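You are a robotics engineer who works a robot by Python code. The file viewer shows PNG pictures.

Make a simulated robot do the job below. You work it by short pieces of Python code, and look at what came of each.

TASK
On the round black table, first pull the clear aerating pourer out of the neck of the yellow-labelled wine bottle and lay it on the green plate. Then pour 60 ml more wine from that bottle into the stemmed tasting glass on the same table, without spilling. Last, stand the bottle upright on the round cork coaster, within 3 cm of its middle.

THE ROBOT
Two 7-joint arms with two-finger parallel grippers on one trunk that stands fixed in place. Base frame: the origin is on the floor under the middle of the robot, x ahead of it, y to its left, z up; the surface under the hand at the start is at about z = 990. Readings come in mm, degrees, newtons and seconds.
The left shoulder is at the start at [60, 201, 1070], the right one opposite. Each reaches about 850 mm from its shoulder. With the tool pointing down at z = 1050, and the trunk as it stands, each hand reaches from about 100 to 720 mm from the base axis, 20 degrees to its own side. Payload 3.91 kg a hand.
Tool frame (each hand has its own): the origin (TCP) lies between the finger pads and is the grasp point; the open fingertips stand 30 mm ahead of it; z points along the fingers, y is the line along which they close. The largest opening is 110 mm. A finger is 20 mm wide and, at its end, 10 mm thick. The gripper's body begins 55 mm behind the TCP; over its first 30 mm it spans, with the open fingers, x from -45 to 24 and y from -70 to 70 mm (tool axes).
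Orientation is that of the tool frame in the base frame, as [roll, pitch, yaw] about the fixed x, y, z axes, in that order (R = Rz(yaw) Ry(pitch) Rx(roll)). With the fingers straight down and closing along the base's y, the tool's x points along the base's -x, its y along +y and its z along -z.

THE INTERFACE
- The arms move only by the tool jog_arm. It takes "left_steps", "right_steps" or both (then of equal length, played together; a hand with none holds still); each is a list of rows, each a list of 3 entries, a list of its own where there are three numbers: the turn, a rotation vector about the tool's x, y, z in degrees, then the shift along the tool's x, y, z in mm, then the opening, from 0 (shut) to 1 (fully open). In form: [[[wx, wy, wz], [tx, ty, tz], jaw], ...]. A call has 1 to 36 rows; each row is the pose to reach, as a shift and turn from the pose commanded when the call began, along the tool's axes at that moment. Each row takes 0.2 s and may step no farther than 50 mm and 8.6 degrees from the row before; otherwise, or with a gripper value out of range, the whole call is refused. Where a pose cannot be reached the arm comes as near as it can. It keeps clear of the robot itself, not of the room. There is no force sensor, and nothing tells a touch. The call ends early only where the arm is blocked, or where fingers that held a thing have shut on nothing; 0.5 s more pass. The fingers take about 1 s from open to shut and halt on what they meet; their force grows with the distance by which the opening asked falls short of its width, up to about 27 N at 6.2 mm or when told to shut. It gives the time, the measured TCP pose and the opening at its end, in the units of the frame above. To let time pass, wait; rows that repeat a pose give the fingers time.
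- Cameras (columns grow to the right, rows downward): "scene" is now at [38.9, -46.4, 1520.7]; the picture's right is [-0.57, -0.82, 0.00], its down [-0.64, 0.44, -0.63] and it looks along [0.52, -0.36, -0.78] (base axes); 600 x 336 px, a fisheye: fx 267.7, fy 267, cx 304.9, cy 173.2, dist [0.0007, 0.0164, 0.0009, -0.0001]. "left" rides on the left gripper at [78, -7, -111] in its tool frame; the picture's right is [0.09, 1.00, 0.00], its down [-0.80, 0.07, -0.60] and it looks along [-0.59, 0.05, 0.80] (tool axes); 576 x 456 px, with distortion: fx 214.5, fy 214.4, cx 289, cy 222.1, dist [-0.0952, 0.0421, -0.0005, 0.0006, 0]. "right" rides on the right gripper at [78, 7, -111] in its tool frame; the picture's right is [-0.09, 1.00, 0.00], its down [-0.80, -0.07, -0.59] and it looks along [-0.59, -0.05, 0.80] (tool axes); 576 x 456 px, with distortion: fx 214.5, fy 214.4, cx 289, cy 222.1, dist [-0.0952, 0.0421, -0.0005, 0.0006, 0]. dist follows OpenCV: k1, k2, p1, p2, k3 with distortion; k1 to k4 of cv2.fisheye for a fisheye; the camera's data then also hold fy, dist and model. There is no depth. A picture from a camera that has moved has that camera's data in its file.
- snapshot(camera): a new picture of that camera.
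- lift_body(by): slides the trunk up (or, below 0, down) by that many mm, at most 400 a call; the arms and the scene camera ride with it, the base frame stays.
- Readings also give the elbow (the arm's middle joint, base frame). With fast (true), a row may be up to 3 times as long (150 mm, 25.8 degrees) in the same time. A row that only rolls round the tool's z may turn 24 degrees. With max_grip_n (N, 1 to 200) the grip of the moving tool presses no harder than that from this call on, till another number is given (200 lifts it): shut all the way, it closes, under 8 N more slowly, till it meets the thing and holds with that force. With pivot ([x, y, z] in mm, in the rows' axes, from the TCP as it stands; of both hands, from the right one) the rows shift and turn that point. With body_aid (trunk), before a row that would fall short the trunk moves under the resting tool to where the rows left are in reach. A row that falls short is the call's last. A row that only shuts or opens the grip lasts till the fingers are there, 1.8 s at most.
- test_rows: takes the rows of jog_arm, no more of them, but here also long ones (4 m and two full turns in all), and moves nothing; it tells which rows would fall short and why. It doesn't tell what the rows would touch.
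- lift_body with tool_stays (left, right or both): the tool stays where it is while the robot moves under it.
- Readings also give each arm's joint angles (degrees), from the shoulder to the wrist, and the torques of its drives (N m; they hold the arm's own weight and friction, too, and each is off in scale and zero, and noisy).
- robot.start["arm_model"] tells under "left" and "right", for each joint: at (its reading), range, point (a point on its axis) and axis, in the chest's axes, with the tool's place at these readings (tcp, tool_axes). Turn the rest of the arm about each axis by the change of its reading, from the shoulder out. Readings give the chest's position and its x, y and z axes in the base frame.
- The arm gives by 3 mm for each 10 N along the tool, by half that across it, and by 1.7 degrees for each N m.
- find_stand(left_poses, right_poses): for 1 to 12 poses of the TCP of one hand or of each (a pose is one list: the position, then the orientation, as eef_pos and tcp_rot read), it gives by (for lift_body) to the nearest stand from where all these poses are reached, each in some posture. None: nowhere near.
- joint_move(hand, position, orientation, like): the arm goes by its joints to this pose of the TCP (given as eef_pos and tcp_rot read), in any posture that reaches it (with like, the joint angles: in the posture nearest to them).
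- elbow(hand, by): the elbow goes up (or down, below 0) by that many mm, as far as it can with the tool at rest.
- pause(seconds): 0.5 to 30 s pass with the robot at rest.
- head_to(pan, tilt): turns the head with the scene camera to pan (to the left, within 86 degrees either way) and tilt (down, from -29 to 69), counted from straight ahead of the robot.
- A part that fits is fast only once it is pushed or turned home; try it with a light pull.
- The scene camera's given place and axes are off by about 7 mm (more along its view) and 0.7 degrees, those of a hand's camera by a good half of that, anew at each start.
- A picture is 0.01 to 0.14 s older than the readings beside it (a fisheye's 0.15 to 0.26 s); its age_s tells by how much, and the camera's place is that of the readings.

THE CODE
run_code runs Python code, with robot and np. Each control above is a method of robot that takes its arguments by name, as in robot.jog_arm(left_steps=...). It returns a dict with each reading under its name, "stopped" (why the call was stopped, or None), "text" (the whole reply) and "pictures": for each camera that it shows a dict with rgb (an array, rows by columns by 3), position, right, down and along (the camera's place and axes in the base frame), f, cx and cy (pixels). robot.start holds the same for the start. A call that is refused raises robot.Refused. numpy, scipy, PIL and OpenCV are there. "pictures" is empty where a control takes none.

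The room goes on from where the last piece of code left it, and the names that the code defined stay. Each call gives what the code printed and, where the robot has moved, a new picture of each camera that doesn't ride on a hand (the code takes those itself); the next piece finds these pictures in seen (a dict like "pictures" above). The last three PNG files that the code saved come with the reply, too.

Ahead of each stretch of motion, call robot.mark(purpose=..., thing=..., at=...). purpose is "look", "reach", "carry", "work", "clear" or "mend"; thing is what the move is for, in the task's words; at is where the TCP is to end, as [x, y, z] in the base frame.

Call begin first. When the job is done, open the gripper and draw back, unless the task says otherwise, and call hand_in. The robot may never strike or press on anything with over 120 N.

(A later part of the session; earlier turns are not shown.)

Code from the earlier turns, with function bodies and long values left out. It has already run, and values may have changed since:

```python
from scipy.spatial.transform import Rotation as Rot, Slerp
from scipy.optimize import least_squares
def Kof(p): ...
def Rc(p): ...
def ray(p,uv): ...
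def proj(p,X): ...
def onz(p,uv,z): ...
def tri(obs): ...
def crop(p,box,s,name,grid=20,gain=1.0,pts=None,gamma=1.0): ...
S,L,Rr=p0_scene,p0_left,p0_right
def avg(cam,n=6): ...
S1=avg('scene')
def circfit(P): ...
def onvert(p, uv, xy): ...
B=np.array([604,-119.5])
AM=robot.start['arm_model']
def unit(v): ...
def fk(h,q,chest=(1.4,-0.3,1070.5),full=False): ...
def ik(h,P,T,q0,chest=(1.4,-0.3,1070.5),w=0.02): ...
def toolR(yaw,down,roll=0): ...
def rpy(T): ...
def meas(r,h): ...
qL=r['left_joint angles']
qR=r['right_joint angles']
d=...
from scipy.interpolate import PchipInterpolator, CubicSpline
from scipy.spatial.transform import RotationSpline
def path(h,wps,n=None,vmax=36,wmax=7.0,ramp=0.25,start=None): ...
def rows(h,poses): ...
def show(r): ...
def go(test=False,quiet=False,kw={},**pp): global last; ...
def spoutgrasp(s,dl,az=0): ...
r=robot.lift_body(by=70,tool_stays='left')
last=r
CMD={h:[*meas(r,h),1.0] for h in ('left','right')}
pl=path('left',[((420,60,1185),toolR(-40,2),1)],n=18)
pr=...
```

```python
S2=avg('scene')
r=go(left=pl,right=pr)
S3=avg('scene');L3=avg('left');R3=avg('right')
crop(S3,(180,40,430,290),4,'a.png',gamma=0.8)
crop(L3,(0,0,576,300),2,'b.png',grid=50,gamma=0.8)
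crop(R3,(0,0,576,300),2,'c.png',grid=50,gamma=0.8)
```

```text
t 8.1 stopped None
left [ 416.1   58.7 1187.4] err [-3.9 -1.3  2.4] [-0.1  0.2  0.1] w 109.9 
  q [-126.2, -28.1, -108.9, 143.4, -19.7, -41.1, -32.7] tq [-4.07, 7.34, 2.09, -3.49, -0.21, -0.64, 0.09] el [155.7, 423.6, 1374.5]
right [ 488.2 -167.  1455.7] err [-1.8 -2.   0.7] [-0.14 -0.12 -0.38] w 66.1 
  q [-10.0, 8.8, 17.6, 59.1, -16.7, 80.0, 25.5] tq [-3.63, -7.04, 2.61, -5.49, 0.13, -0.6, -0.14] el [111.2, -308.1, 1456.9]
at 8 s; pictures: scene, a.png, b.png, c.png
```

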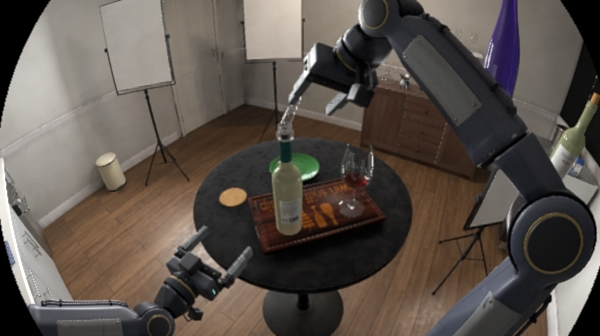

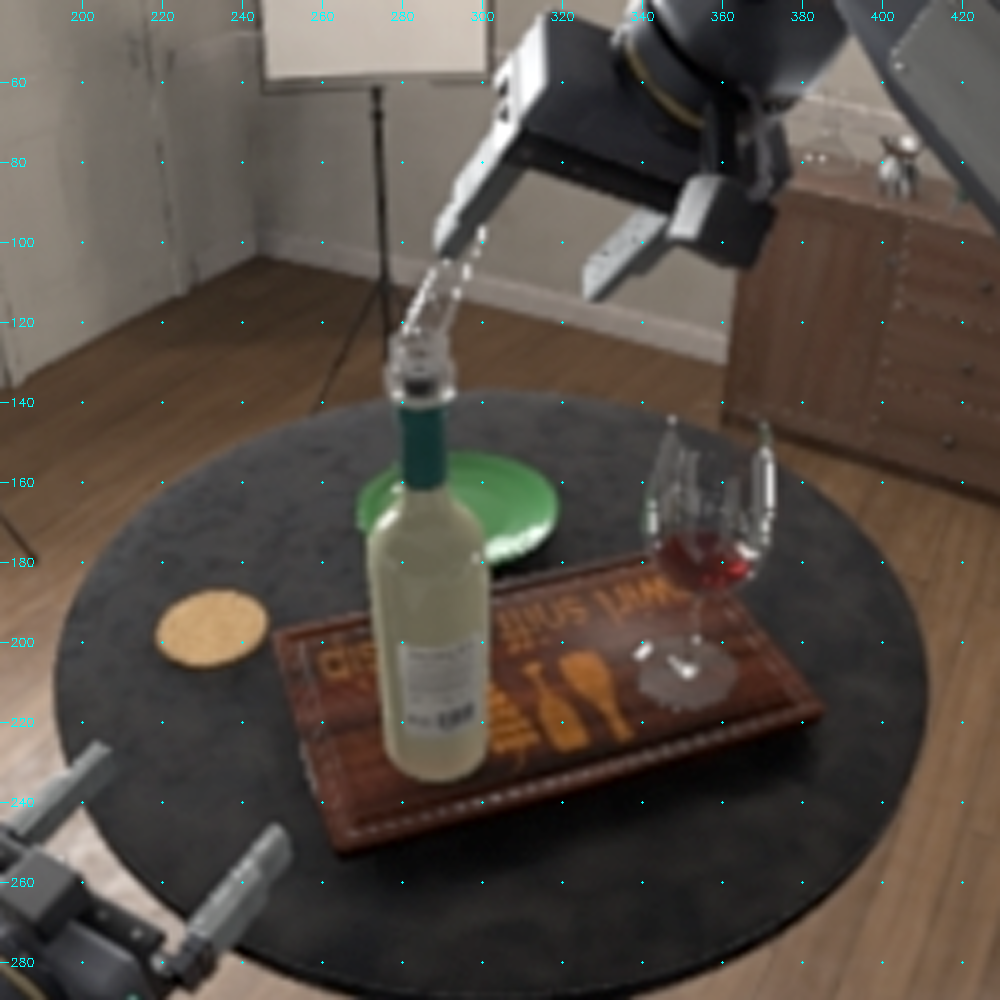

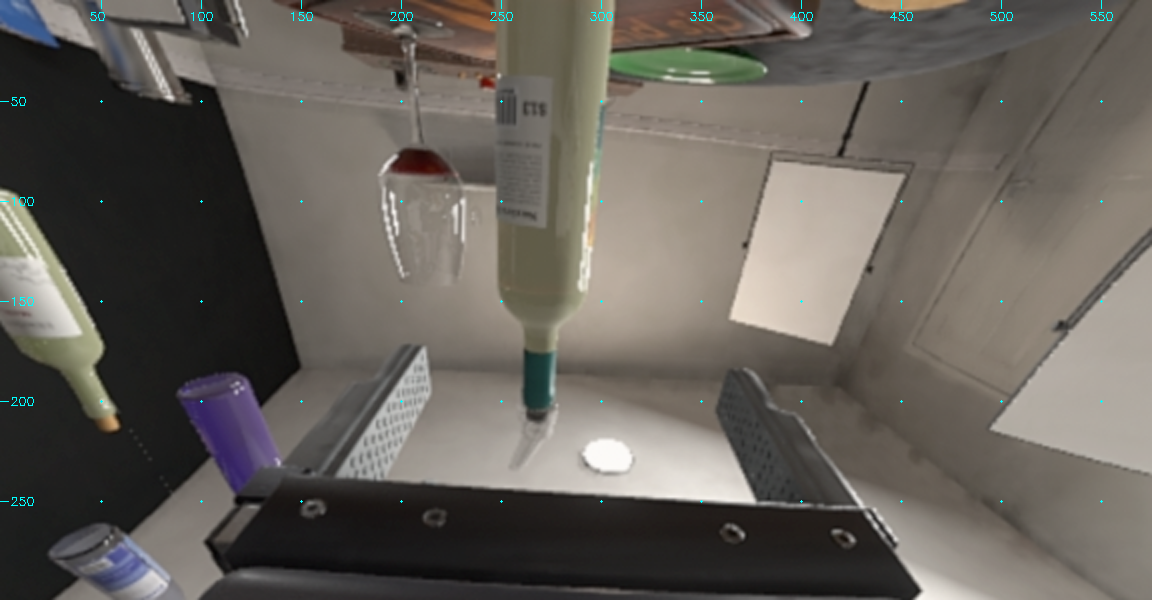

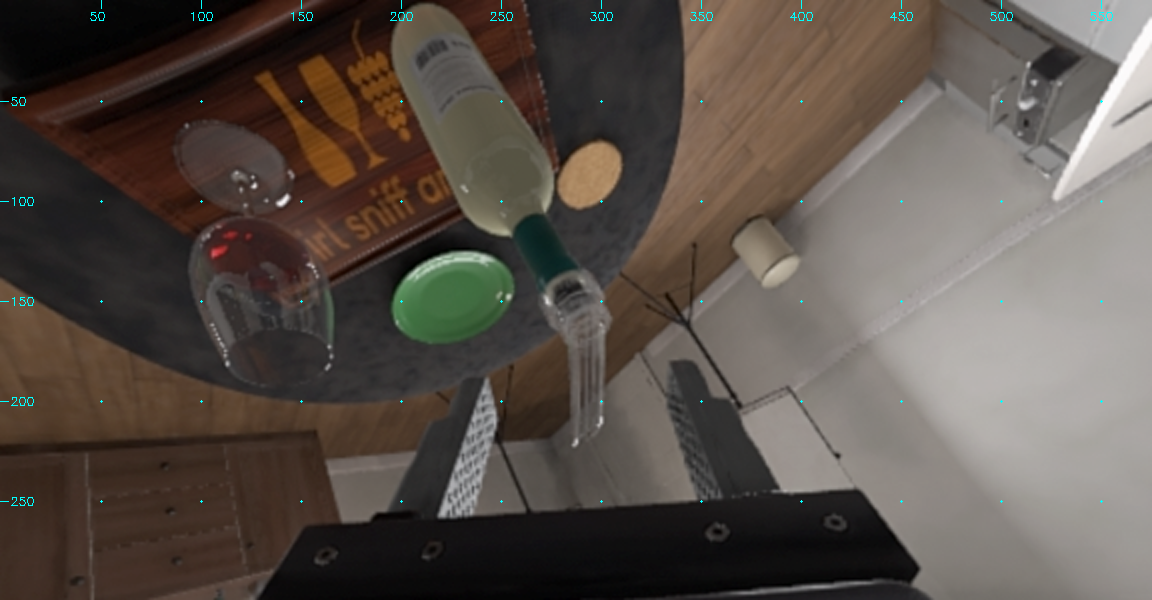

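```python
crop(R3,(245,100,330,232),8,'a.png',grid=10,gamma=0.9)
crop(L3,(235,150,305,245),11,'b.png',grid=10,gamma=1.3,gain=1.3)
crop(S2,(260,88,320,178),11,'c.png',grid=10,gamma=0.9)
```

```text
at 8 s; pictures: a.png, b.png, c.png
```

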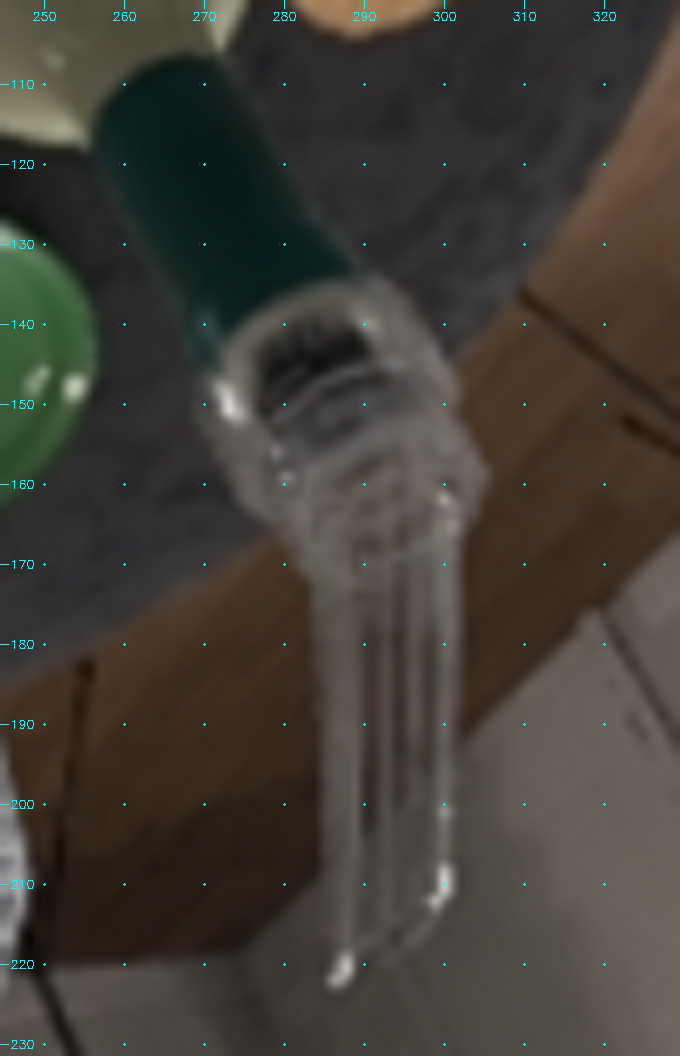

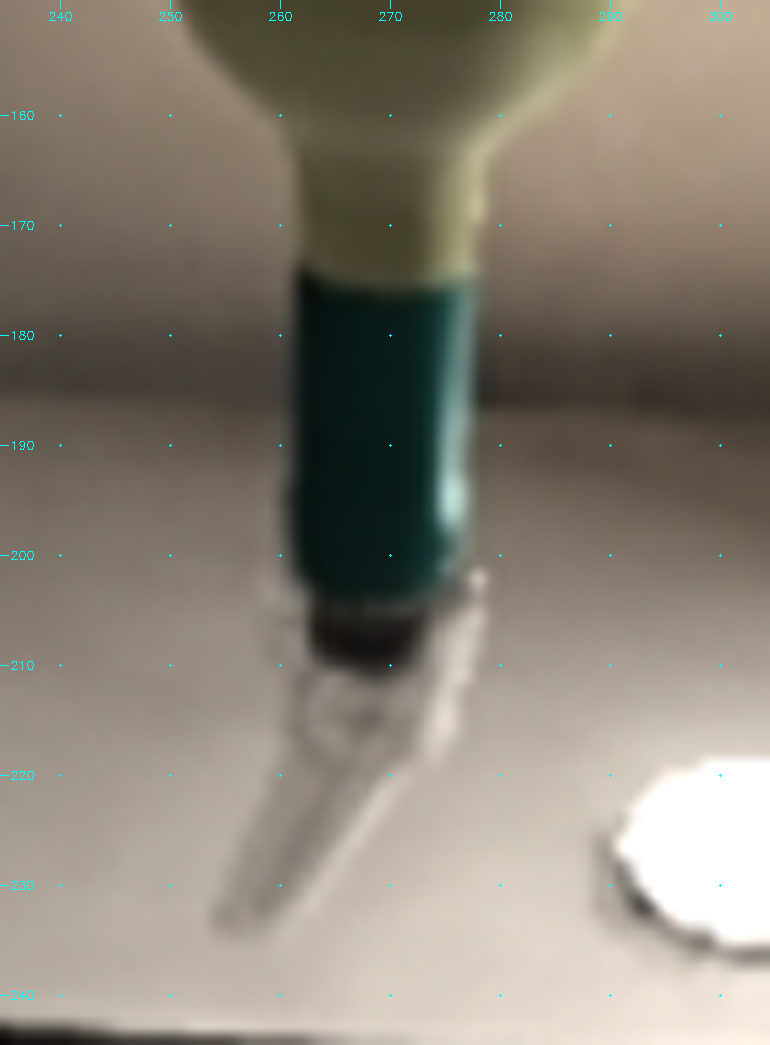

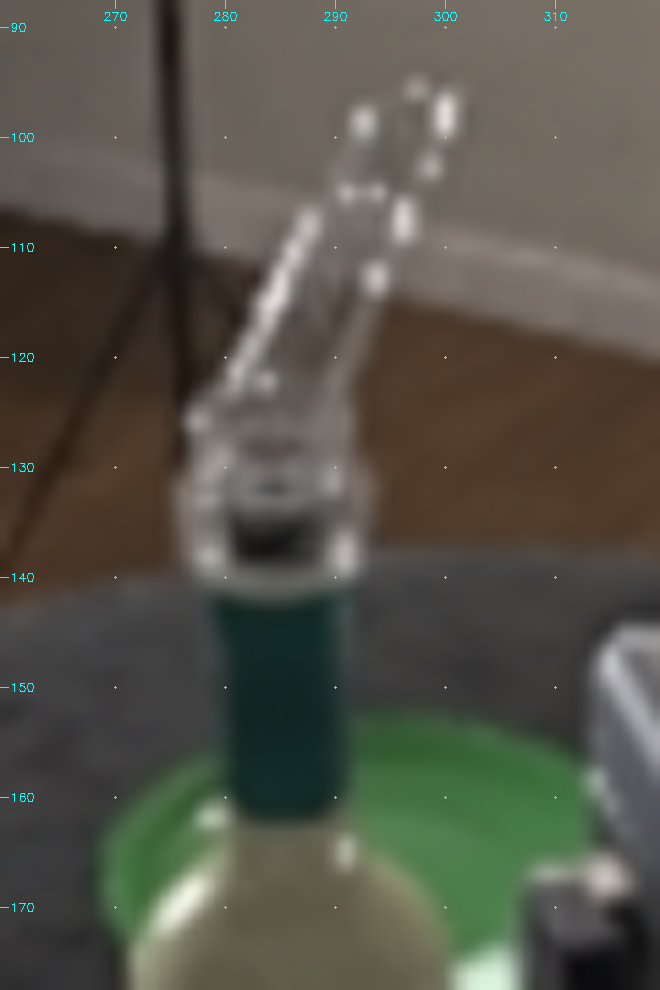

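```python
for nm,o in dict(foilbot=[(R3,(263.7,112)),(L3,(269.5,173.3)),(S2,(285.4,159.6)),(S1,(283.7,133.7))],
  lip=[(R3,(281.3,143.5)),(L3,(268.3,201.3)),(S2,(284.7,138.7)),(S1,(283.2,110.5))],
  coltop=[(R3,(292.3,164)),(L3,(268,215.5)),(S2,(284.2,125)),(S1,(283,96))],
  tipc=[(R3,(293,214)),(L3,(257,232.5)),(S2,(296.5,98.5)),(S1,(296.3,66))],
  tip=[(R3,(286.3,222)),(L3,(253.7,233.7)),(S2,(300.7,96)),(S1,(301.5,64))],
  coaster=[(R3,(294.3,86.5)),(S3,(232.5,196.5)),(S1,(229,181.2))],
  plate=[(R3,(225.5,147.5)),(S3,(294,166)),(L3,(342,31.5))],
  ).items():
    print(nm,*tri(o)); print('    hands',tri(o[:2])[0])
crop(R3,(75,45,185,205),7,'a.png',grid=10,gamma=0.7)
crop(L3,(165,0,250,150),7,'b.png',grid=10,gamma=1.0,gain=1.2)
crop(S3,(325,130,390,225),11,'c.png',grid=10,gamma=0.7)
```

```text
foilbot [ 592.65 -120.23 1260.18] [array([3.1, 0.8]), array([0.8, 0.2]), array([0.8, 0.5]), array([1.4, 0.6])]
    hands [ 591.5  -122.78 1259.19]
lip [ 594.09 -120.84 1318.15] [array([ 1.8, -0.9]), array([1. , 0.1]), array([ 0.7, -0. ]), array([1.1, 0. ])]
    hands [ 593.82 -123.4  1318.77]
coltop [ 595.73 -121.43 1352.12] [array([ 1.3, -1.3]), array([1. , 0.1]), array([0.8, 0.1]), array([ 0.8, -0.4])]
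    hands [ 595.59 -123.88 1353.15]
tipc [ 594.86 -150.9  1414.05] [array([ 0.3, -1.5]), array([1.4, 0.9]), array([ 1.1, -0.5]), array([0.9, 0.6])]
    hands [ 594.49 -153.41 1414.53]
tip [ 592.38 -160.56 1419.83] [array([ 1.4, -2.5]), array([1. , 0.2]), array([ 1.5, -0.5]), array([ 0.6, -0.2])]
    hands [ 592.6  -163.63 1421.48]
coaster [803.02  41.39 996.52] [array([1.9, 1.3]), array([0.6, 0.7]), array([0.7, 0.6])]
    hands [803.3   40.54 994.71]
plate [ 920.76 -213.18  998.46] [array([2. , 1.8]), array([0.9, 1.7]), array([-0.6,  0.1])]
    hands [ 891.41 -209.49 1022.07]
at 8 s; pictures: a.png, b.png, c.png
```

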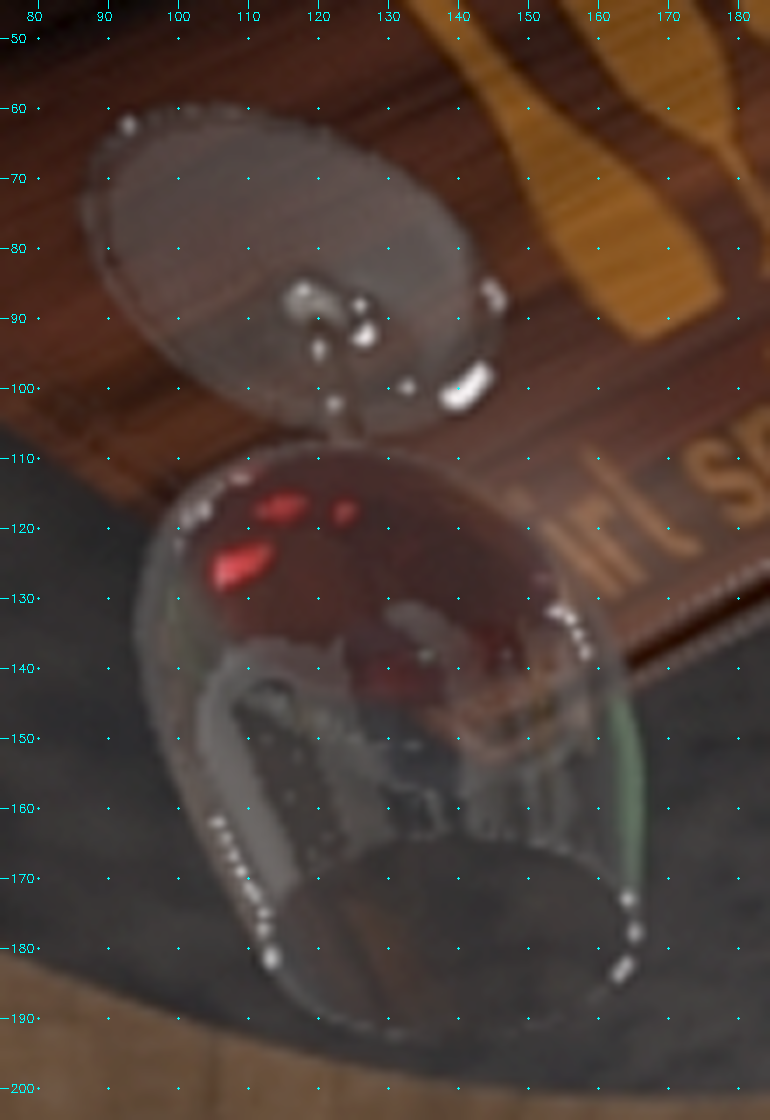

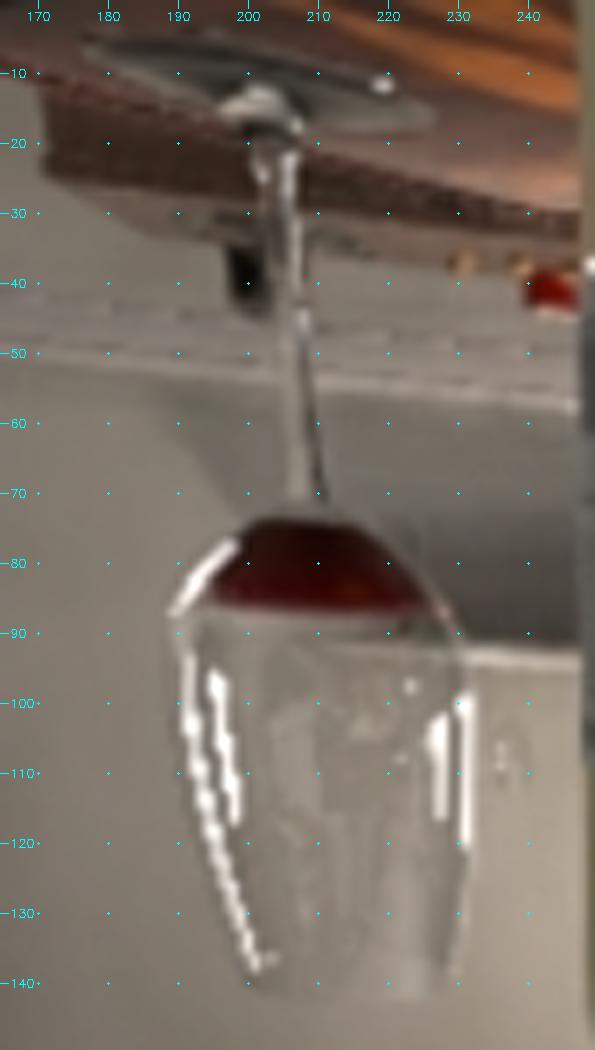

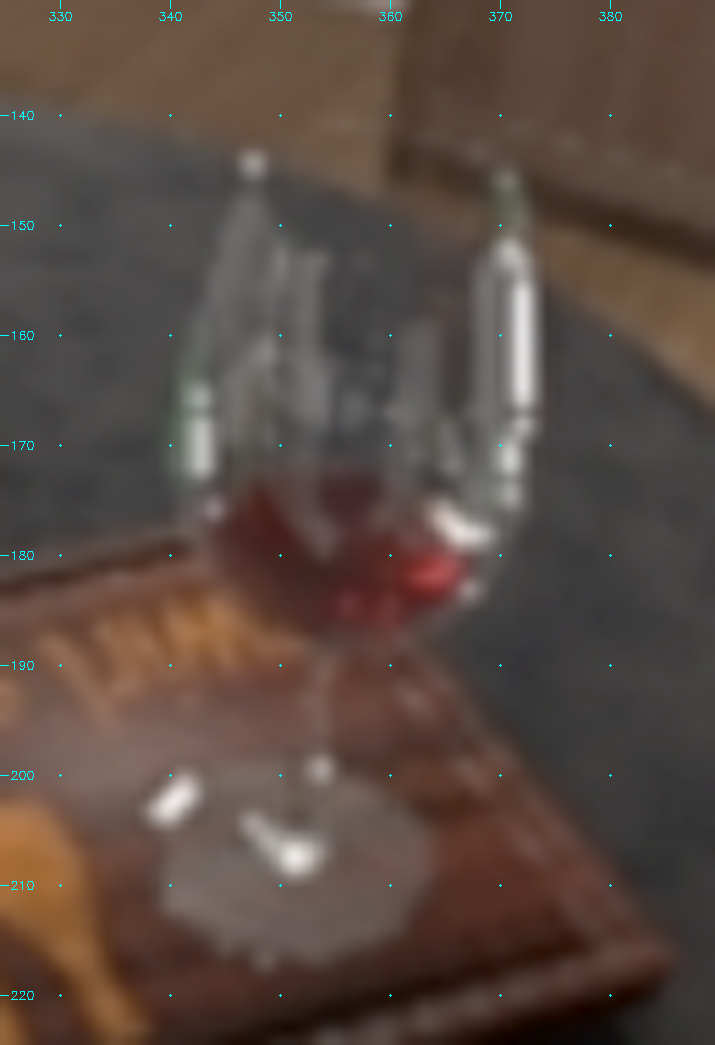

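```python
crop(R3,(110,0,330,180),5,'a.png',grid=10,gamma=0.7)
crop(L3,(240,0,480,120),5,'b.png',grid=10,gamma=0.8)
crop(S3,(210,140,395,260),7,'c.png',grid=10,gamma=0.7)
```

```text
at 8 s; pictures: a.png, b.png, c.png
```

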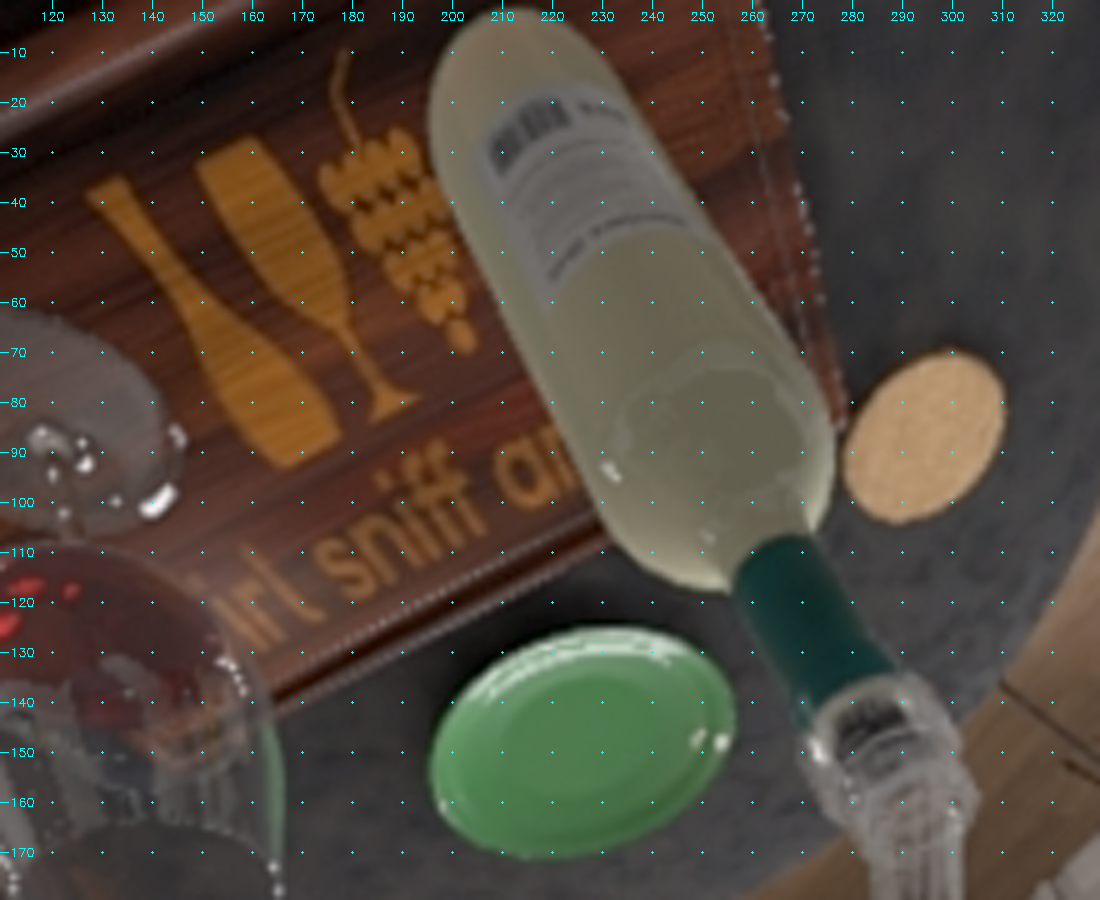

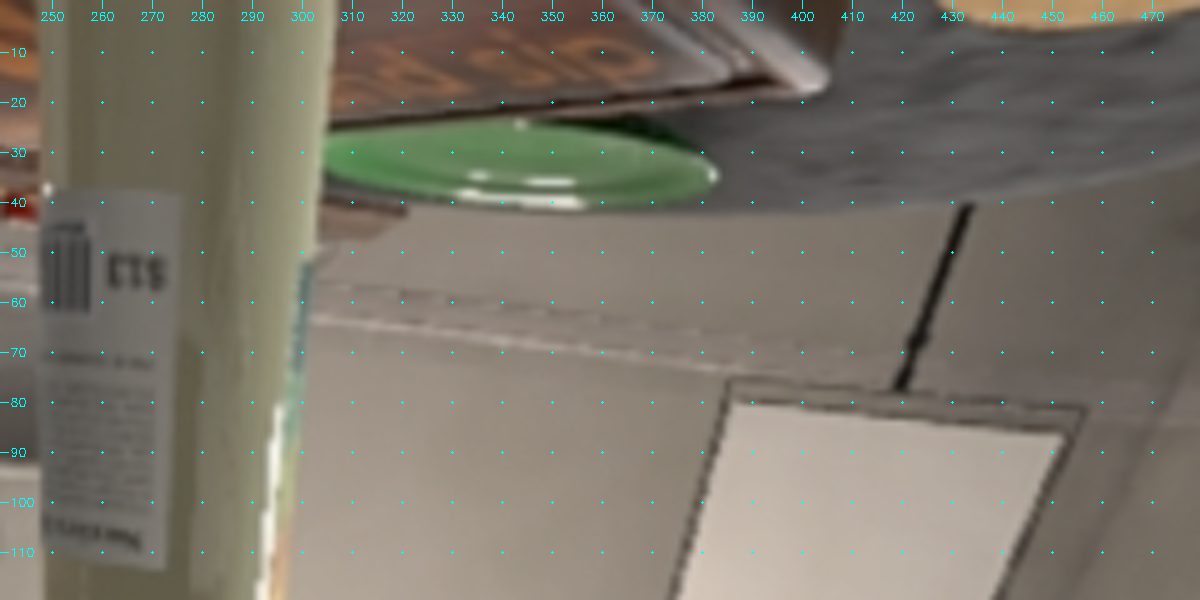

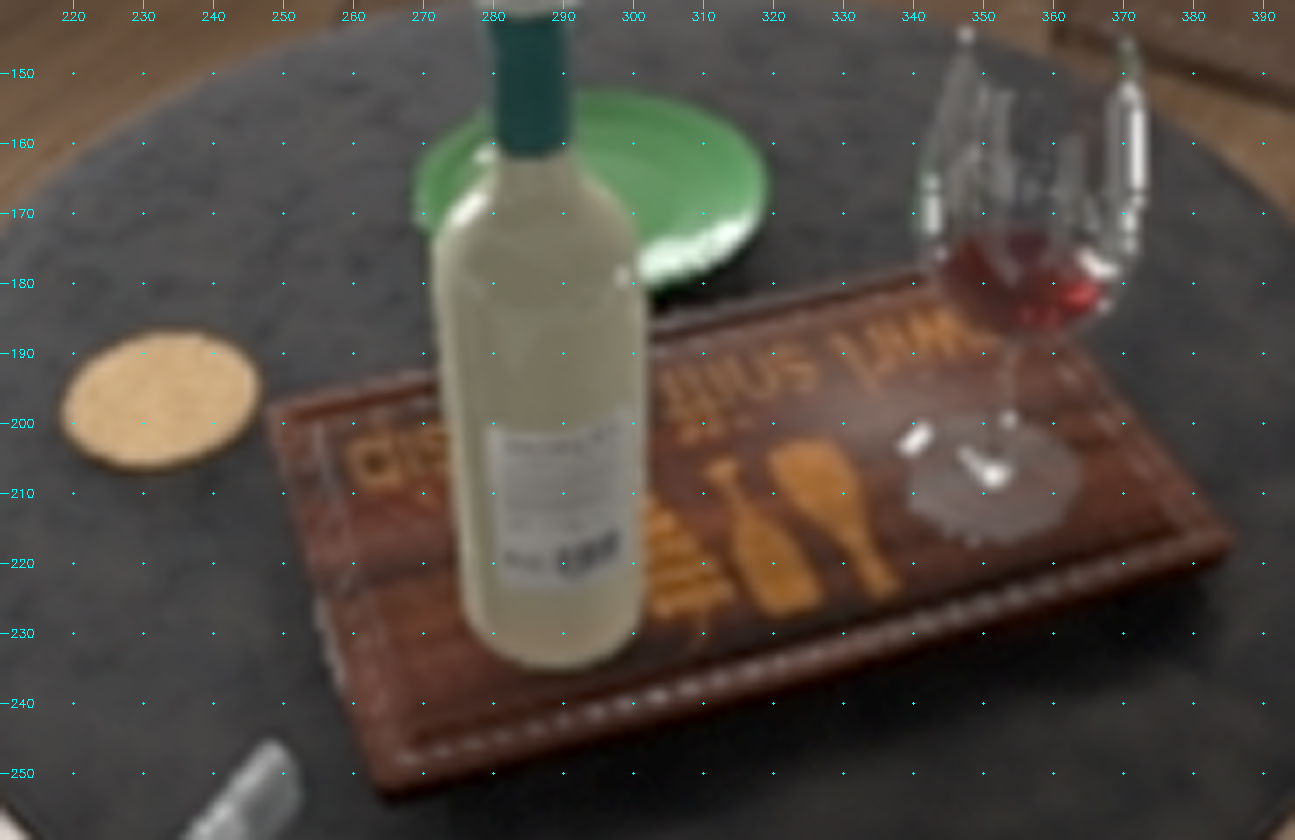

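```python
def corr(p,c):
    q=dict(p); R=Rot.from_matrix(Rc(p)).as_matrix(); q['position']=p['position']+R@c[:3]; R=R@Rot.from_rotvec(np.radians(c[3:6])).as_matrix()
    q['right'],q['down'],q['along']=R.T; return q
PIC=dict(S=(S,0),S1=(S1,0),S2=(S2,0),S3=(S3,0),L=(L,1),L3=(L3,1),Rr=(Rr,2),R3=(R3,2))
PTS=dict(
 pbt=dict(S=(259,130.5),L=(11,200),Rr=(261,223.5),R3=(131,36),S3=(336,224.5),S1=(337.5,207.5)),
 pbb=dict(R3=(172,90.5),S3=(325,202.7),S1=(324.5,185.5),S=(244,114)),
 pgt=dict(Rr=(284,222.3),R3=(154.5,28.7),S3=(322.5,227),S1=(322.5,210.3),L=(41,203)),
 pgf=dict(R3=(188.5,81.5),S3=(312.7,205.5)),
 grape=dict(Rr=(312.5,215),R3=(179,9.5),S3=(308,232.5),L=(67.5,199.5)),
 lab1=dict(S3=(281,222.5),S1=(279,204),L3=(275.5,38),L=(93,224.5)),
 lab2=dict(S3=(279.3,200.3),S1=(277.3,179.5),L3=(273,113.3),L=(39.5,266.5)),
 lip=dict(R3=(281.3,143.5),L3=(268.3,201.3),S2=(284.7,138.7),S1=(283.2,110.5)),
 coltop=dict(R3=(292.3,164),L3=(268,215.5),S2=(284.2,125),S1=(283,96)),
 tipc=dict(R3=(293,214),L3=(257,232.5),S2=(296.5,98.5),S1=(296.3,66)),
 tip=dict(R3=(286.3,222),L3=(253.7,233.7),S2=(300.7,96),S1=(301.5,64)),
 trayFL=dict(L3=(404,17),S3=(248,197.5),S1=(245,181.5),S=(165,131)),
 trayNL=dict(S=(193.5,179),L=(140,184),Rr=(395,189),S3=(264,251.5),S1=(261,236)),
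)
CIR=dict(
 plate=([920,-212,1005,100],dict(R3=[(195.5,153),(203,137),(215,128.7),(234,124.8),(250,130),(256.6,142),(250,157.5),(236,167.5),(218,171.2),(202,166)],S3=[(268.7,167),(275,157.7),(296,152.5),(311,156),(319.3,165.5),(312,176.7),(303,180)],L3=[(304.5,30.5),(383.3,34.5),(350,41.2),(343,23.7),(320,37.6),(370,27.3)])),
 coaster=([805,42,995,52],dict(R3=[(278.2,92),(283,79),(299,69.4),(310.6,82),(305,96),(289,104)],S3=[(218.4,198.5),(223,190.3),(235,186.9),(246.7,194.5),(242,203),(230,206.3)],L3=[(445,5.6),(430,2.5),(470,2.4)])),
 grim=([620,-328,1240,32],dict(R3=[(113,180),(120,168.5),(141,163.6),(158,167.5),(165.7,177),(160,186.5),(150,191),(131,192),(120,189)],S3=[(347.2,144.3),(371.2,146)],L3=[(214,142.6),(224,142.3),(201.3,139)])),
 gfoot=([620,-328,1024,42],dict(R3=[(86,75),(92,62.5),(106,59.3),(128,66.5),(143,82),(146,92),(140,103),(128,106.5),(108,101.5),(93,89)],S3=[(338.8,209),(363.7,207),(352,217),(351,198.6)],L3=[(176.3,6.3),(227,16.3)],Rr=[(208.5,247),(250.5,249),(229,232.7)])),
)
CYL=dict(body=([596,-121,37.5],dict(R3=[(202.6,45),(210,60),(220,80),(240,28.5),(250,44),(260,59.5)],L3=[(247.8,20),(247.7,80),(305.3,20),(301.6,60),(296.5,110)],S3=[(272,185),(274.8,215),(302.4,190),(301.9,215)],L=[(40,233.5),(60,300),(100,255)])),
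 neck=([596,-121,14.5],dict(R3=[(260,125.5),(265,135.5),(277.5,115),(283,125)],L3=[(261.4,180),(261.2,188),(277.7,180),(277.2,188)],S2=[(279.6,152),(291.2,152)])))
def sil(p,uv,xy):
    d=np.atleast_2d(ray(p,uv)); o=np.array(xy)-p['position'][:2]; h=np.linalg.norm(d[:,:2],axis=1); e=d[:,:2]/h[:,None]
    t=e@o; return e[:,0]*o[1]-e[:,1]*o[0], p['position'][2]+t/h*d[:,2], t/h
def circres(p,uv,c):
    a=np.linspace(0,2*np.pi,181); U=proj(p,np.c_[c[0]+c[3]*np.cos(a),c[1]+c[3]*np.sin(a),np.full(len(a),c[2])]); out=[]
    A=U[:-1];D=U[1:]-A; l=(D**2).sum(1)
    for u in np.array(uv,float):
        t=np.clip(((u-A)*D).sum(1)/l,0,1); E=u-A-t[:,None]*D; dd=np.linalg.norm(E,axis=1); i=dd.argmin(); out.append(dd[i]*np.sign(D[i,0]*E[i,1]-D[i,1]*E[i,0]))
    return np.array(out)
def bundle(verbose=True):
    x0=np.r_[np.zeros(18),np.concatenate([tri([(PIC[k][0],uv) for k,uv in o.items()])[0] for o in PTS.values()]),np.concatenate([c[0] for c in CIR.values()]),np.concatenate([c[0] for c in CYL.values()])]
    def unpack(x):
        C=x[:18].reshape(3,6); i=18; G={}
        for k in PTS: G[k]=x[i:i+3]; i+=3
        for k in CIR: G[k]=x[i:i+4]; i+=4
        for k in CYL: G[k]=x[i:i+3]; i+=3
        return C,G
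    def f(x):
        C,G=unpack(x); Q={k:corr(p,C[i]) for k,(p,i) in PIC.items()}
        res=[C[0]/[4,4,7,.45,.45,.45],C[1]/[2.5,2.5,3.5,.3,.3,.3],C[2]/[2.5,2.5,3.5,.3,.3,.3]]
        for k,o in PTS.items():
            for n,uv in o.items(): res.append((proj(Q[n],G[k])-uv)/0.7)
        for k,(_,o) in CIR.items():
            for n,uv in o.items(): res.append(circres(Q[n],uv,G[k])/0.6)
        for k,(_,o) in CYL.items():
            for n,uv in o.items(): rr,z,t=sil(Q[n],uv,G[k][:2]); res.append((abs(rr)-G[k][2])/t*Q[n]['f']/0.6)
        res+=[(G['grim'][:2]-G['gfoot'][:2])/.7,(G['body'][:2]-G['neck'][:2])/.5,(G['lip'][:2]-G['neck'][:2])/.5]
        zs=np.array([G[k][2] for k in ('pbt','pbb','pgt','pgf','grape')]); res.append((zs-zs.mean())/.3)
        return np.concatenate(res)
    s=least_squares(f,x0,loss='soft_l1',max_nfev=25); C,G=unpack(s.x)
    sd=unpack(np.sqrt(np.diag(np.linalg.inv(s.jac.T@s.jac))))[1]
    if verbose:
        print(C,'rms',np.sqrt((s.fun**2).mean()))
        for k in G: print(k,G[k],sd[k])
    return C,G
C,G=bundle()
```

```text
[[ 4.65 -2.74 -6.74 -0.35 -0.03 -0.27]
 [-0.15  1.   -0.09 -0.18 -0.09  0.07]
 [ 0.23 -1.65 -2.45 -0.17  0.14  0.06]] rms 0.645852484161074
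pbt [ 563.4  -260.66 1021.41] [1.39 1.78 1.93]
pbb [ 664.6  -255.38 1021.41] [2.16 2.17 1.95]
pgt [ 564.63 -219.59 1021.35] [1.42 1.8  1.94]
pgf [ 660.67 -214.71 1021.41] [2.09 2.16 1.95]
grape [ 553.44 -170.34 1021.45] [1.38 1.72 1.94]
lab1 [ 563.1   -95.06 1072.82] [1.84 2.07 1.43]
lab2 [ 563.87  -94.87 1156.95] [1.59 1.89 1.35]
lip [ 591.95 -122.01 1319.16] [1.54 1.54 1.7 ]
coltop [ 592.97 -122.55 1353.65] [1.92 1.59 1.73]
tipc [ 591.37 -151.43 1416.07] [2.86 1.56 1.8 ]
tip [ 589.96 -162.01 1421.79] [2.33 1.52 1.66]
trayFL [ 751.74  -14.94 1020.71] [3.95 2.04 2.27]
trayNL [ 514.19  -34.07 1019.53] [1.53 1.69 2.13]
plate [ 918.83 -212.81 1004.86  100.45] [3.73 2.33 2.83 0.82]
coaster [806.42  41.45 991.27  52.48] [3.41 2.19 2.57 0.79]
grim [ 619.5  -332.72 1250.23   34.5 ] [1.42 1.56 1.53 0.43]
gfoot [ 619.15 -333.15 1022.73   42.7 ] [1.35 1.7  2.1  0.38]
body [ 592.05 -122.11   37.03] [1.46 1.54 0.44]
neck [ 592.06 -121.98   14.4 ] [1.5  1.51 0.39]
at 8 s; pictures: none, as the robot has not moved
```

```python
CH=(1.2,-.1,1140.6)
B=np.array([592.,-122.])
sdir=unit([-0.02,-0.42,0.907]); colt=np.array([592.3,-122.3,1353.5])
Tg=spoutgrasp(sdir,30); Pg=colt+37*sdir-11*Tg[:,2]
print(Pg,rpy(Tg))
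def loc(X): return (np.atleast_2d(X)-Pg)@Tg
PM=dict(tip=(loc([590,-162,1421.8])[0],0),spout=(loc(colt+60*sdir)[0],8.5),cham=(loc(colt)[0],15),col1=(loc([*B,1338])[0],19),col0=(loc([*B,1319])[0],19),end=(loc([*B,1285])[0],9))
def report(P,T,w=20):
    for k,(x,rad) in PM.items(): X=P+T@x; print('  ',k,X,'low',round(X[2]-rad,1),'r',round(np.linalg.norm(X[:2]-G['plate'][:2])))
    F=np.array([P+T@np.array([a,b*(w/2+10),30]) for a in(-10,10) for b in (-1,1)]); print('   finger',F[F[:,2].argmin()])
    for tz in (-55,-85):
        F=np.array([P+T@np.array([a,b,tz]) for a in(-45,24) for b in (-70,70)]); print('   body',F[F[:,2].argmin()])
q1,e=ik('right',Pg,Tg,last['right_joint angles'],CH); print(q1,e)
q2,e=ik('right',Pg+[0,0,55],Tg,q1,CH); print(q2,e)
for roll,yaw in ((170,-8),(-170,-8),(180,-8)):
    T=toolR(yaw,35,roll); P=np.array([866,-200,1026])
    for q0 in ([0,70,0,20,0,20,160],[0,70,0,20,0,20,-160],[0,70,40,20,-40,20,-160],[0,70,40,20,-40,20,160]):
        q,e=ik('right',P,T,q0,CH); print(roll,yaw,q,round(e,1),fk('right',q,CH,True)[2][[3,5]].ravel())
    report(P,T)
```

```text
[ 585.87 -141.8  1395.61] [151.58  27.99 165.75]
[ -7.69  25.05  17.38  49.65 -14.79  75.6   22.65] 0.003392915601842824
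[-13.89  31.75  16.3   28.64 -17.59  89.76  22.13] 0.014458836315565295
170 -8 [-11.54  89.21 -81.57  19.85  60.24  30.31 172.  ] 0.5 [ 390.67 -139.58 1168.95  699.33 -176.9  1143.52]
170 -8 [  -5.38   81.88  -20.41   19.4   -18.57   26.82 -167.28] 0.0 [ 392.63 -188.37 1196.99  699.76 -176.56 1143.64]
170 -8 [   0.14   81.58   14.31   19.4   -60.77   30.62 -157.76] 0.0 [ 393.87 -219.21 1187.52  699.76 -176.56 1143.64]
170 -8 [-11.58  88.96 -80.14  20.04  58.82  30.   172.  ] 0.6 [ 390.6  -139.89 1170.42  699.15 -177.05 1143.46]
   tip [ 833.83 -191.74 1023.26] low 1023.3 r 88
   spout [ 852.05 -200.06 1021.84] low 1013.3 r 68
   cham [ 911.71 -203.18 1016.24] low 1001.2 r 12
   col1 [ 926.11 -197.67 1014.6 ] low 995.6 r 17
   col0 [ 943.59 -190.62 1012.19] low 993.2 r 33
   end [ 974.87 -178.01 1007.89] low 998.9 r 66
   finger [ 885.27 -184.57  997.88]
   body [ 797.82 -128.69 1011.29]
   body [ 773.48 -125.27 1028.5 ]
-170 -8 [-15.71  91.57 -92.69  30.61  89.35  29.32 172.  ] 14.7 [ 384.78 -112.36 1164.08  686.34 -187.53 1137.17]
-170 -8 [  -5.77   82.03  -22.99   19.4   -15.19   26.7  -148.24] 0.0 [ 392.54 -185.95 1196.92  699.77 -176.59 1143.66]
-170 -8 [  -0.1    81.53   12.76   19.39  -59.01   30.4  -138.05] 0.0 [ 393.83 -217.98 1188.31  699.78 -176.59 1143.66]
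-170 -8 [-15.72  91.5  -92.42  30.61  89.09  29.24 172.  ] 14.7 [ 384.79 -112.48 1164.47  686.34 -187.54 1137.17]
   tip [ 836.25 -184.99 1025.34] low 1025.3 r 87
   spout [ 852.61 -196.1  1021.84] low 1013.3 r 68
   cham [ 910.82 -209.54 1016.24] low 1001.2 r 9
   col1 [ 926.08 -206.81 1016.37] low 997.4 r 9
   col0 [ 944.7  -203.05 1016.24] low 997.2 r 28
   end [ 978.03 -196.33 1016.  ] low 1007.0 r 61
   finger [ 880.27 -220.14  997.88]
   body [ 780.8  -249.75 1011.29]
   body [ 756.47 -246.33 1028.5 ]
180 -8 [ -13.56   92.93 -100.56   25.17   88.     32.48  172.  ] 6.5 [ 387.7  -121.21 1152.3   693.61 -181.31 1141.27]
180 -8 [  -5.58   81.95  -21.69   19.4   -16.89   26.76 -157.75] 0.0 [ 392.58 -187.17 1196.97  699.76 -176.58 1143.65]
180 -8 [   0.02   81.56   13.56   19.39  -59.92   30.51 -147.9 ] 0.0 [ 393.85 -218.62 1187.91  699.77 -176.57 1143.65]
180 -8 [-13.59  92.76 -99.76  25.18  87.21  32.3  172.  ] 6.5 [ 387.7  -121.36 1153.29  693.6  -181.32 1141.27]
   tip [ 834.88 -188.23 1024.05] low 1024.0 r 87
   spout [ 852.23 -198.07 1021.7 ] low 1013.2 r 68
   cham [ 911.42 -206.38 1016.47] low 1001.5 r 10
   col1 [ 926.33 -202.18 1015.81] low 996.8 r 13
   col0 [ 944.48 -196.67 1014.65] low 995.7 r 30
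   end [ 976.95 -186.8  1012.58] low 1003.6 r 64
   finger [ 887.44 -182.82 1000.6 ]
   body [ 805.57 -120.82 1020.68]
   body [ 781.23 -117.4  1037.89]
at 8 s; pictures: none, as the robot has not moved
```

```python
TL=toolR(-30,10); PL=np.array([*B,1140.]); ah=np.array([np.cos(np.radians(-30)),np.sin(np.radians(-30)),0])
pl=path('left',[(PL-95*ah+[0,0,10],toolR(-31,9),1),(PL,TL,1)],n=14)
pr=path('right',[(Pg-45*Tg[:,2]+15*Tg[:,0],Tg,.5),(Pg,Tg,.45)],n=14)
go(test=True,left=pl,right=pr)
robot.mark(purpose='reach',thing='wine bottle (left hand) and clear aerating pourer (right hand)',at=Pg.tolist())
r=go(left=pl,right=pr)
def pics(*cams):
    return [corr(avg(c),C[['scene','left','right'].index(c)]) for c in cams]
S4,L4,R4=pics('scene','left','right')
crop(S4,(180,40,430,290),4,'a.png',gamma=0.8)
crop(L4,(0,0,576,300),2,'b.png',grid=50,gamma=0.8)
P,T=meas(r,'right'); w=r['right_width']
pts=[colt+sdir*t for t in range(0,71,5)]+[P+T@np.array([a,b*w/2,z]) for a in (-10,10) for b in (-1,1) for z in (0,10,20,30)]
crop(R4,(170,80,420,290),4,'c.png',grid=20,gamma=0.8,pts=proj(R4,pts))
```

```text
left hand would fall short: row 3, 4, 5, 6, 7, 8, 9, 10, 11, 12, 13, 14 (row 3: joint 1 at its end (1 is at the shoulder); short by 6.0 mm and 0.0 degrees; another posture of the arm reaches the last pose; with body_aid the robot looks for a place from which the rows are in reach)
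t 9.4 stopped None
left [ 425.3   35.4 1178.6] err [-166.7  157.4   38.6] [-3.83 -5.63 -8.69] w 109.9 
  q [-129.2, -60.2, -93.9, 141.8, 14.9, -47.8, -85.8] tq [-5.11, 9.68, 2.85, -2.54, -0.56, 0.05, 0.11] el [245.4, 472.1, 1219.0]
right [ 501.5 -164.8 1450.1] err [-84.37 -23.    54.49] [-2.36 -2.81 -1.45] w 62.3 
  q [-9.4, 10.7, 17.4, 58.0, -15.8, 79.5, 24.9] tq [-4.23, -6.91, 2.54, -5.82, 0.03, -0.61, -0.12] el [120.4, -307.8, 1456.8]
at 9 s; pictures: scene, a.png, b.png, c.png
```

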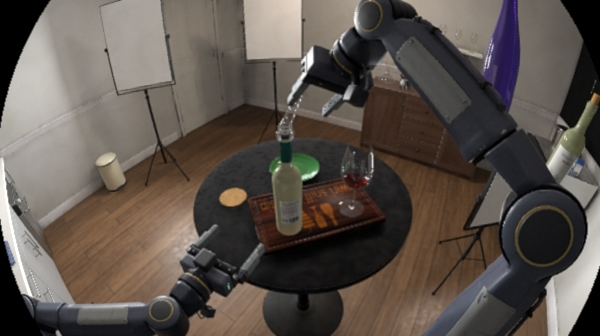

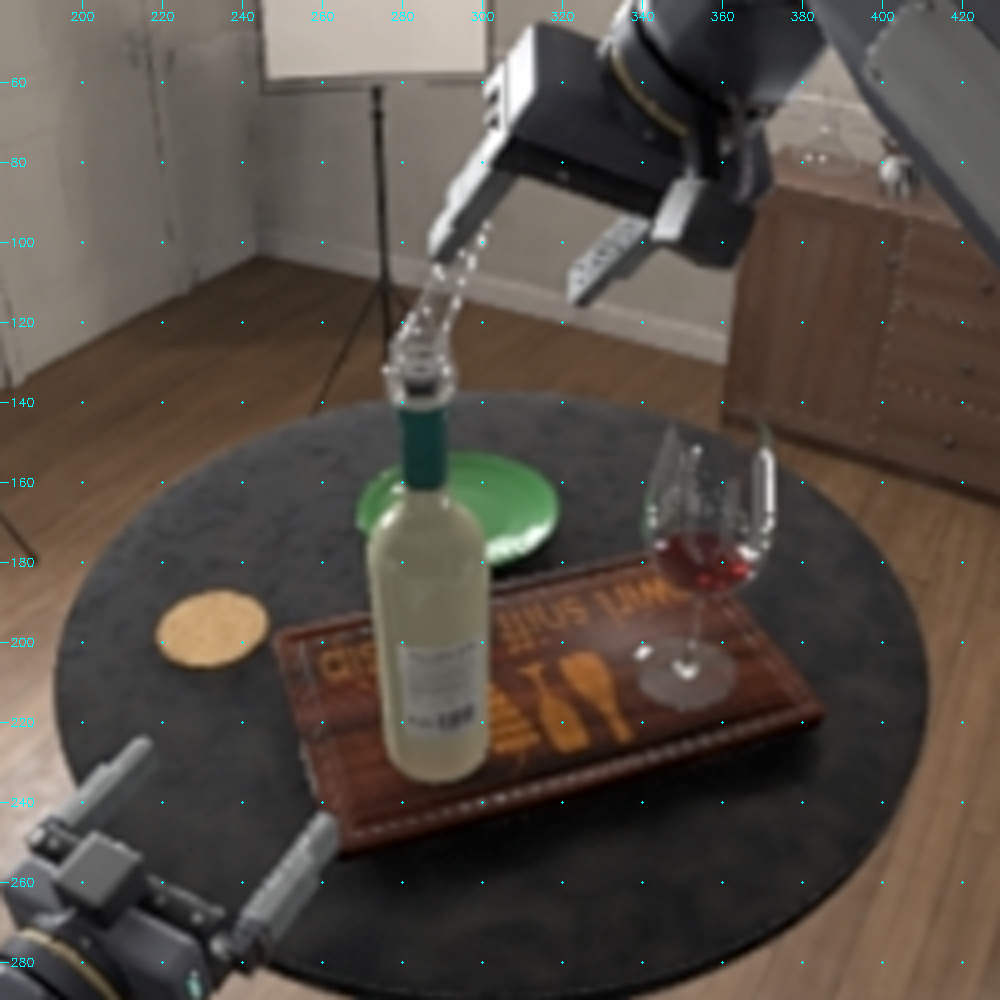

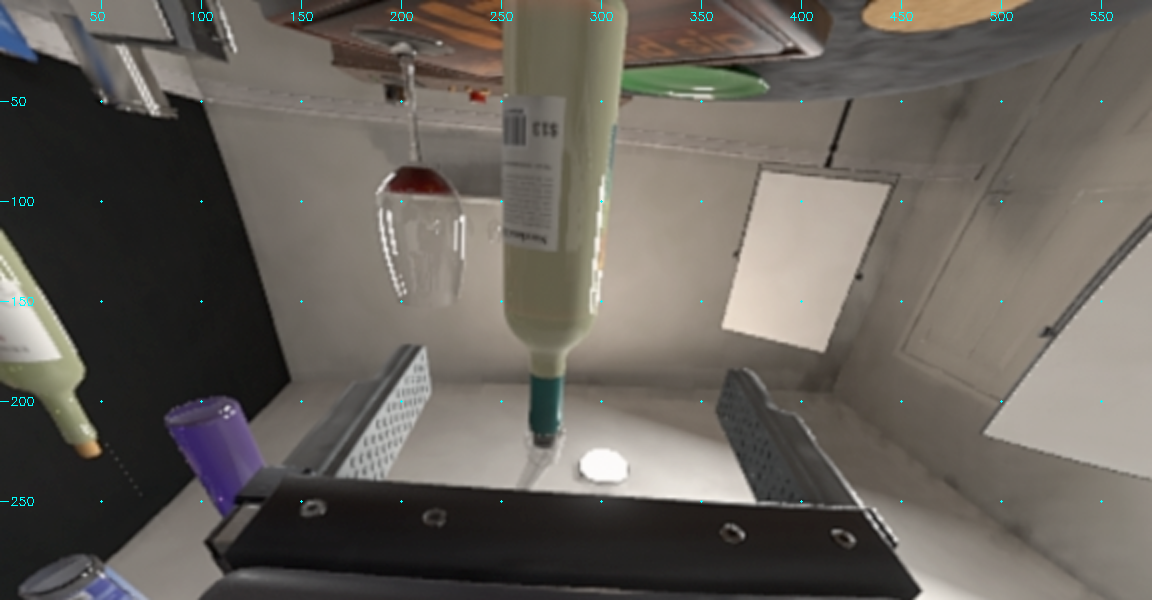

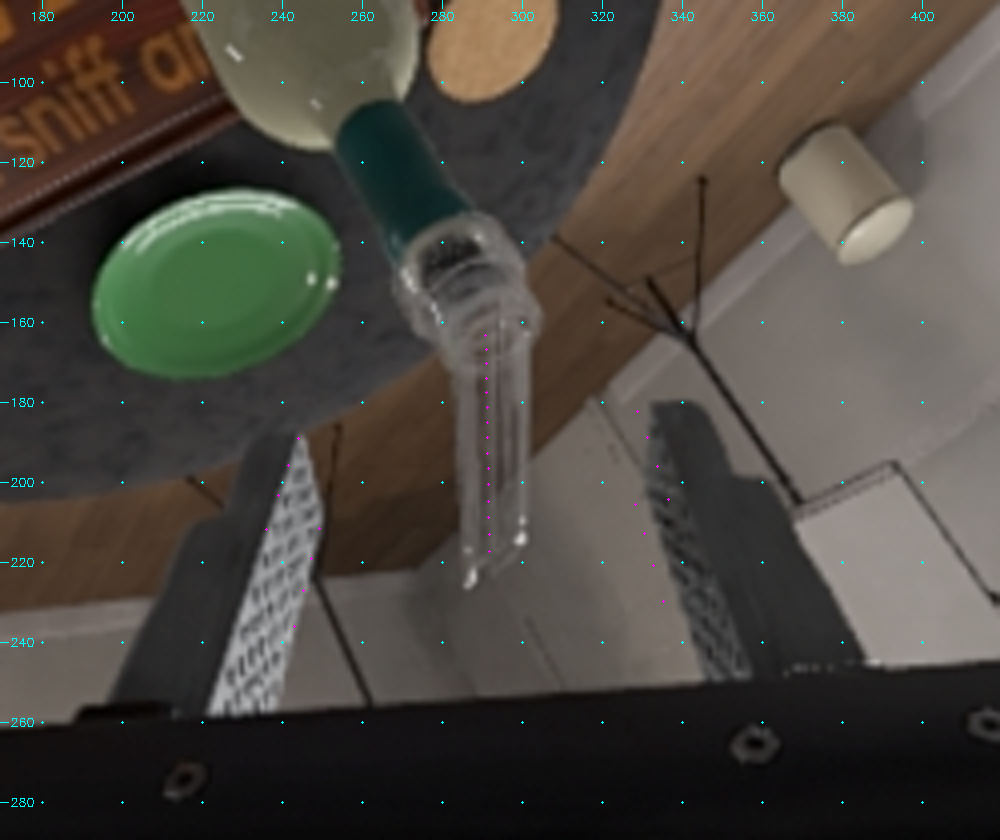

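```python
print(last['text'][:600])
print(pr[2][0],pl[2][0])
CMD['right']=list(pr[2]); CMD['left']=[*meas(last,'left'),1.0]
def ok(**pp):
    t=robot.test_rows(**{h+'_steps':rows(h,p) for h,p in pp.items()})['text']; print(t); return t.startswith('every row')
for yawg in (-30,-38):
  ah=np.array([np.cos(np.radians(yawg)),np.sin(np.radians(yawg)),0])
  for w0 in [((470,15,1178),toolR(-40,4)),((480,10,1175),toolR(-43,6)),((470,5,1178),toolR(-40,10))]:
    pl=path('left',[(*w0,1),(PL-85*ah+[0,0,10],toolR(yawg-2,10),1),(PL,toolR(yawg,10),1)],n=14)
    print(yawg,w0[0]); ok(left=pl)
```

```text
time_s: 9.4
left_eef_pos: [425.3, 35.4, 1178.6]
left_tcp_rot: [179.7, 86.8, 141.0]
left_width: 109.9
left_joint angles: [-129.2, -60.2, -93.9, 141.8, 14.9, -47.8, -85.8]
left_joint torques: [-5.11, 9.68, 2.85, -2.54, -0.56, 0.05, 0.11]
left_elbow: [245.4, 472.1, 1219.0]
left hand out of reach, approached as far as the arm can: row 3 (row 3: joint 1 at its end (1 is at the shoulder); short by 6.0 mm and 0.0 degrees)
right_eef_pos: [501.5, -164.8, 1450.1]
right_tcp_rot: [153.4, 31.3, 165.2]
right_width: 62.3
right_joint angles: [-9.4, 10.7, 17.4, 58.0, -15.8, 79.5, 24.9]
right_joint torques: [-4
[ 503.17 -163.61 1449.26] [ 432.48   28.75 1176.43]
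-30 (470, 15, 1178)
left hand would fall short: row 2, 3, 4, 5, 6, 7, 8, 9, 10, 11, 12, 13, 14 (row 2: joint 1 at its end (1 is at the shoulder); short by 6.0 mm and 0.0 degrees; another posture of the arm reaches the last pose; with body_aid the robot looks for a place from which the rows are in reach)
-30 (480, 10, 1175)
left hand would fall short: row 3, 4, 5, 6, 7, 8, 9, 10, 11, 12, 13, 14 (row 3: joint 1 at its end (1 is at the shoulder); short by 15.0 mm and 1.0 degrees; another posture of the arm reaches the last pose; with body_aid the robot looks for a place from which the rows are in reach)
-30 (470, 5, 1178)
left hand would fall short: row 2, 3, 4, 5, 6, 7, 8, 9, 10, 11, 12, 13, 14 (row 2: joint 1 at its end (1 is at the shoulder); short by 10.0 mm and 1.0 degrees; another posture of the arm reaches the last pose; with body_aid the robot looks for a place from which the rows are in reach)
-38 (470, 15, 1178)
left hand would fall short: row 2, 3, 4, 5, 6, 7, 8, 9, 10, 11, 12, 13, 14 (row 2: joint 1 at its end (1 is at the shoulder); short by 6.0 mm and 0.0 degrees; another posture of the arm reaches the last pose; with body_aid the robot looks for a place from which the rows are in reach)
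-38 (480, 10, 1175)
left hand would fall short: row 3, 4, 5, 6, 7, 8, 9, 10, 11, 12, 13, 14 (row 3: joint 1 at its end (1 is at the shoulder); short by 16.0 mm and 1.0 degrees; another posture of the arm reaches the last pose; with body_aid the robot looks for a place from which the rows are in reach)
-38 (470, 5, 1178)
left hand would fall short: row 2, 3, 4, 5, 6, 7, 8, 9, 10, 11, 12, 13, 14 (row 2: joint 1 at its end (1 is at the shoulder); short by 9.0 mm and 1.0 degrees; another posture of the arm reaches the last pose; with body_aid the robot looks for a place from which the rows are in reach)
at 9 s; pictures: scene
```

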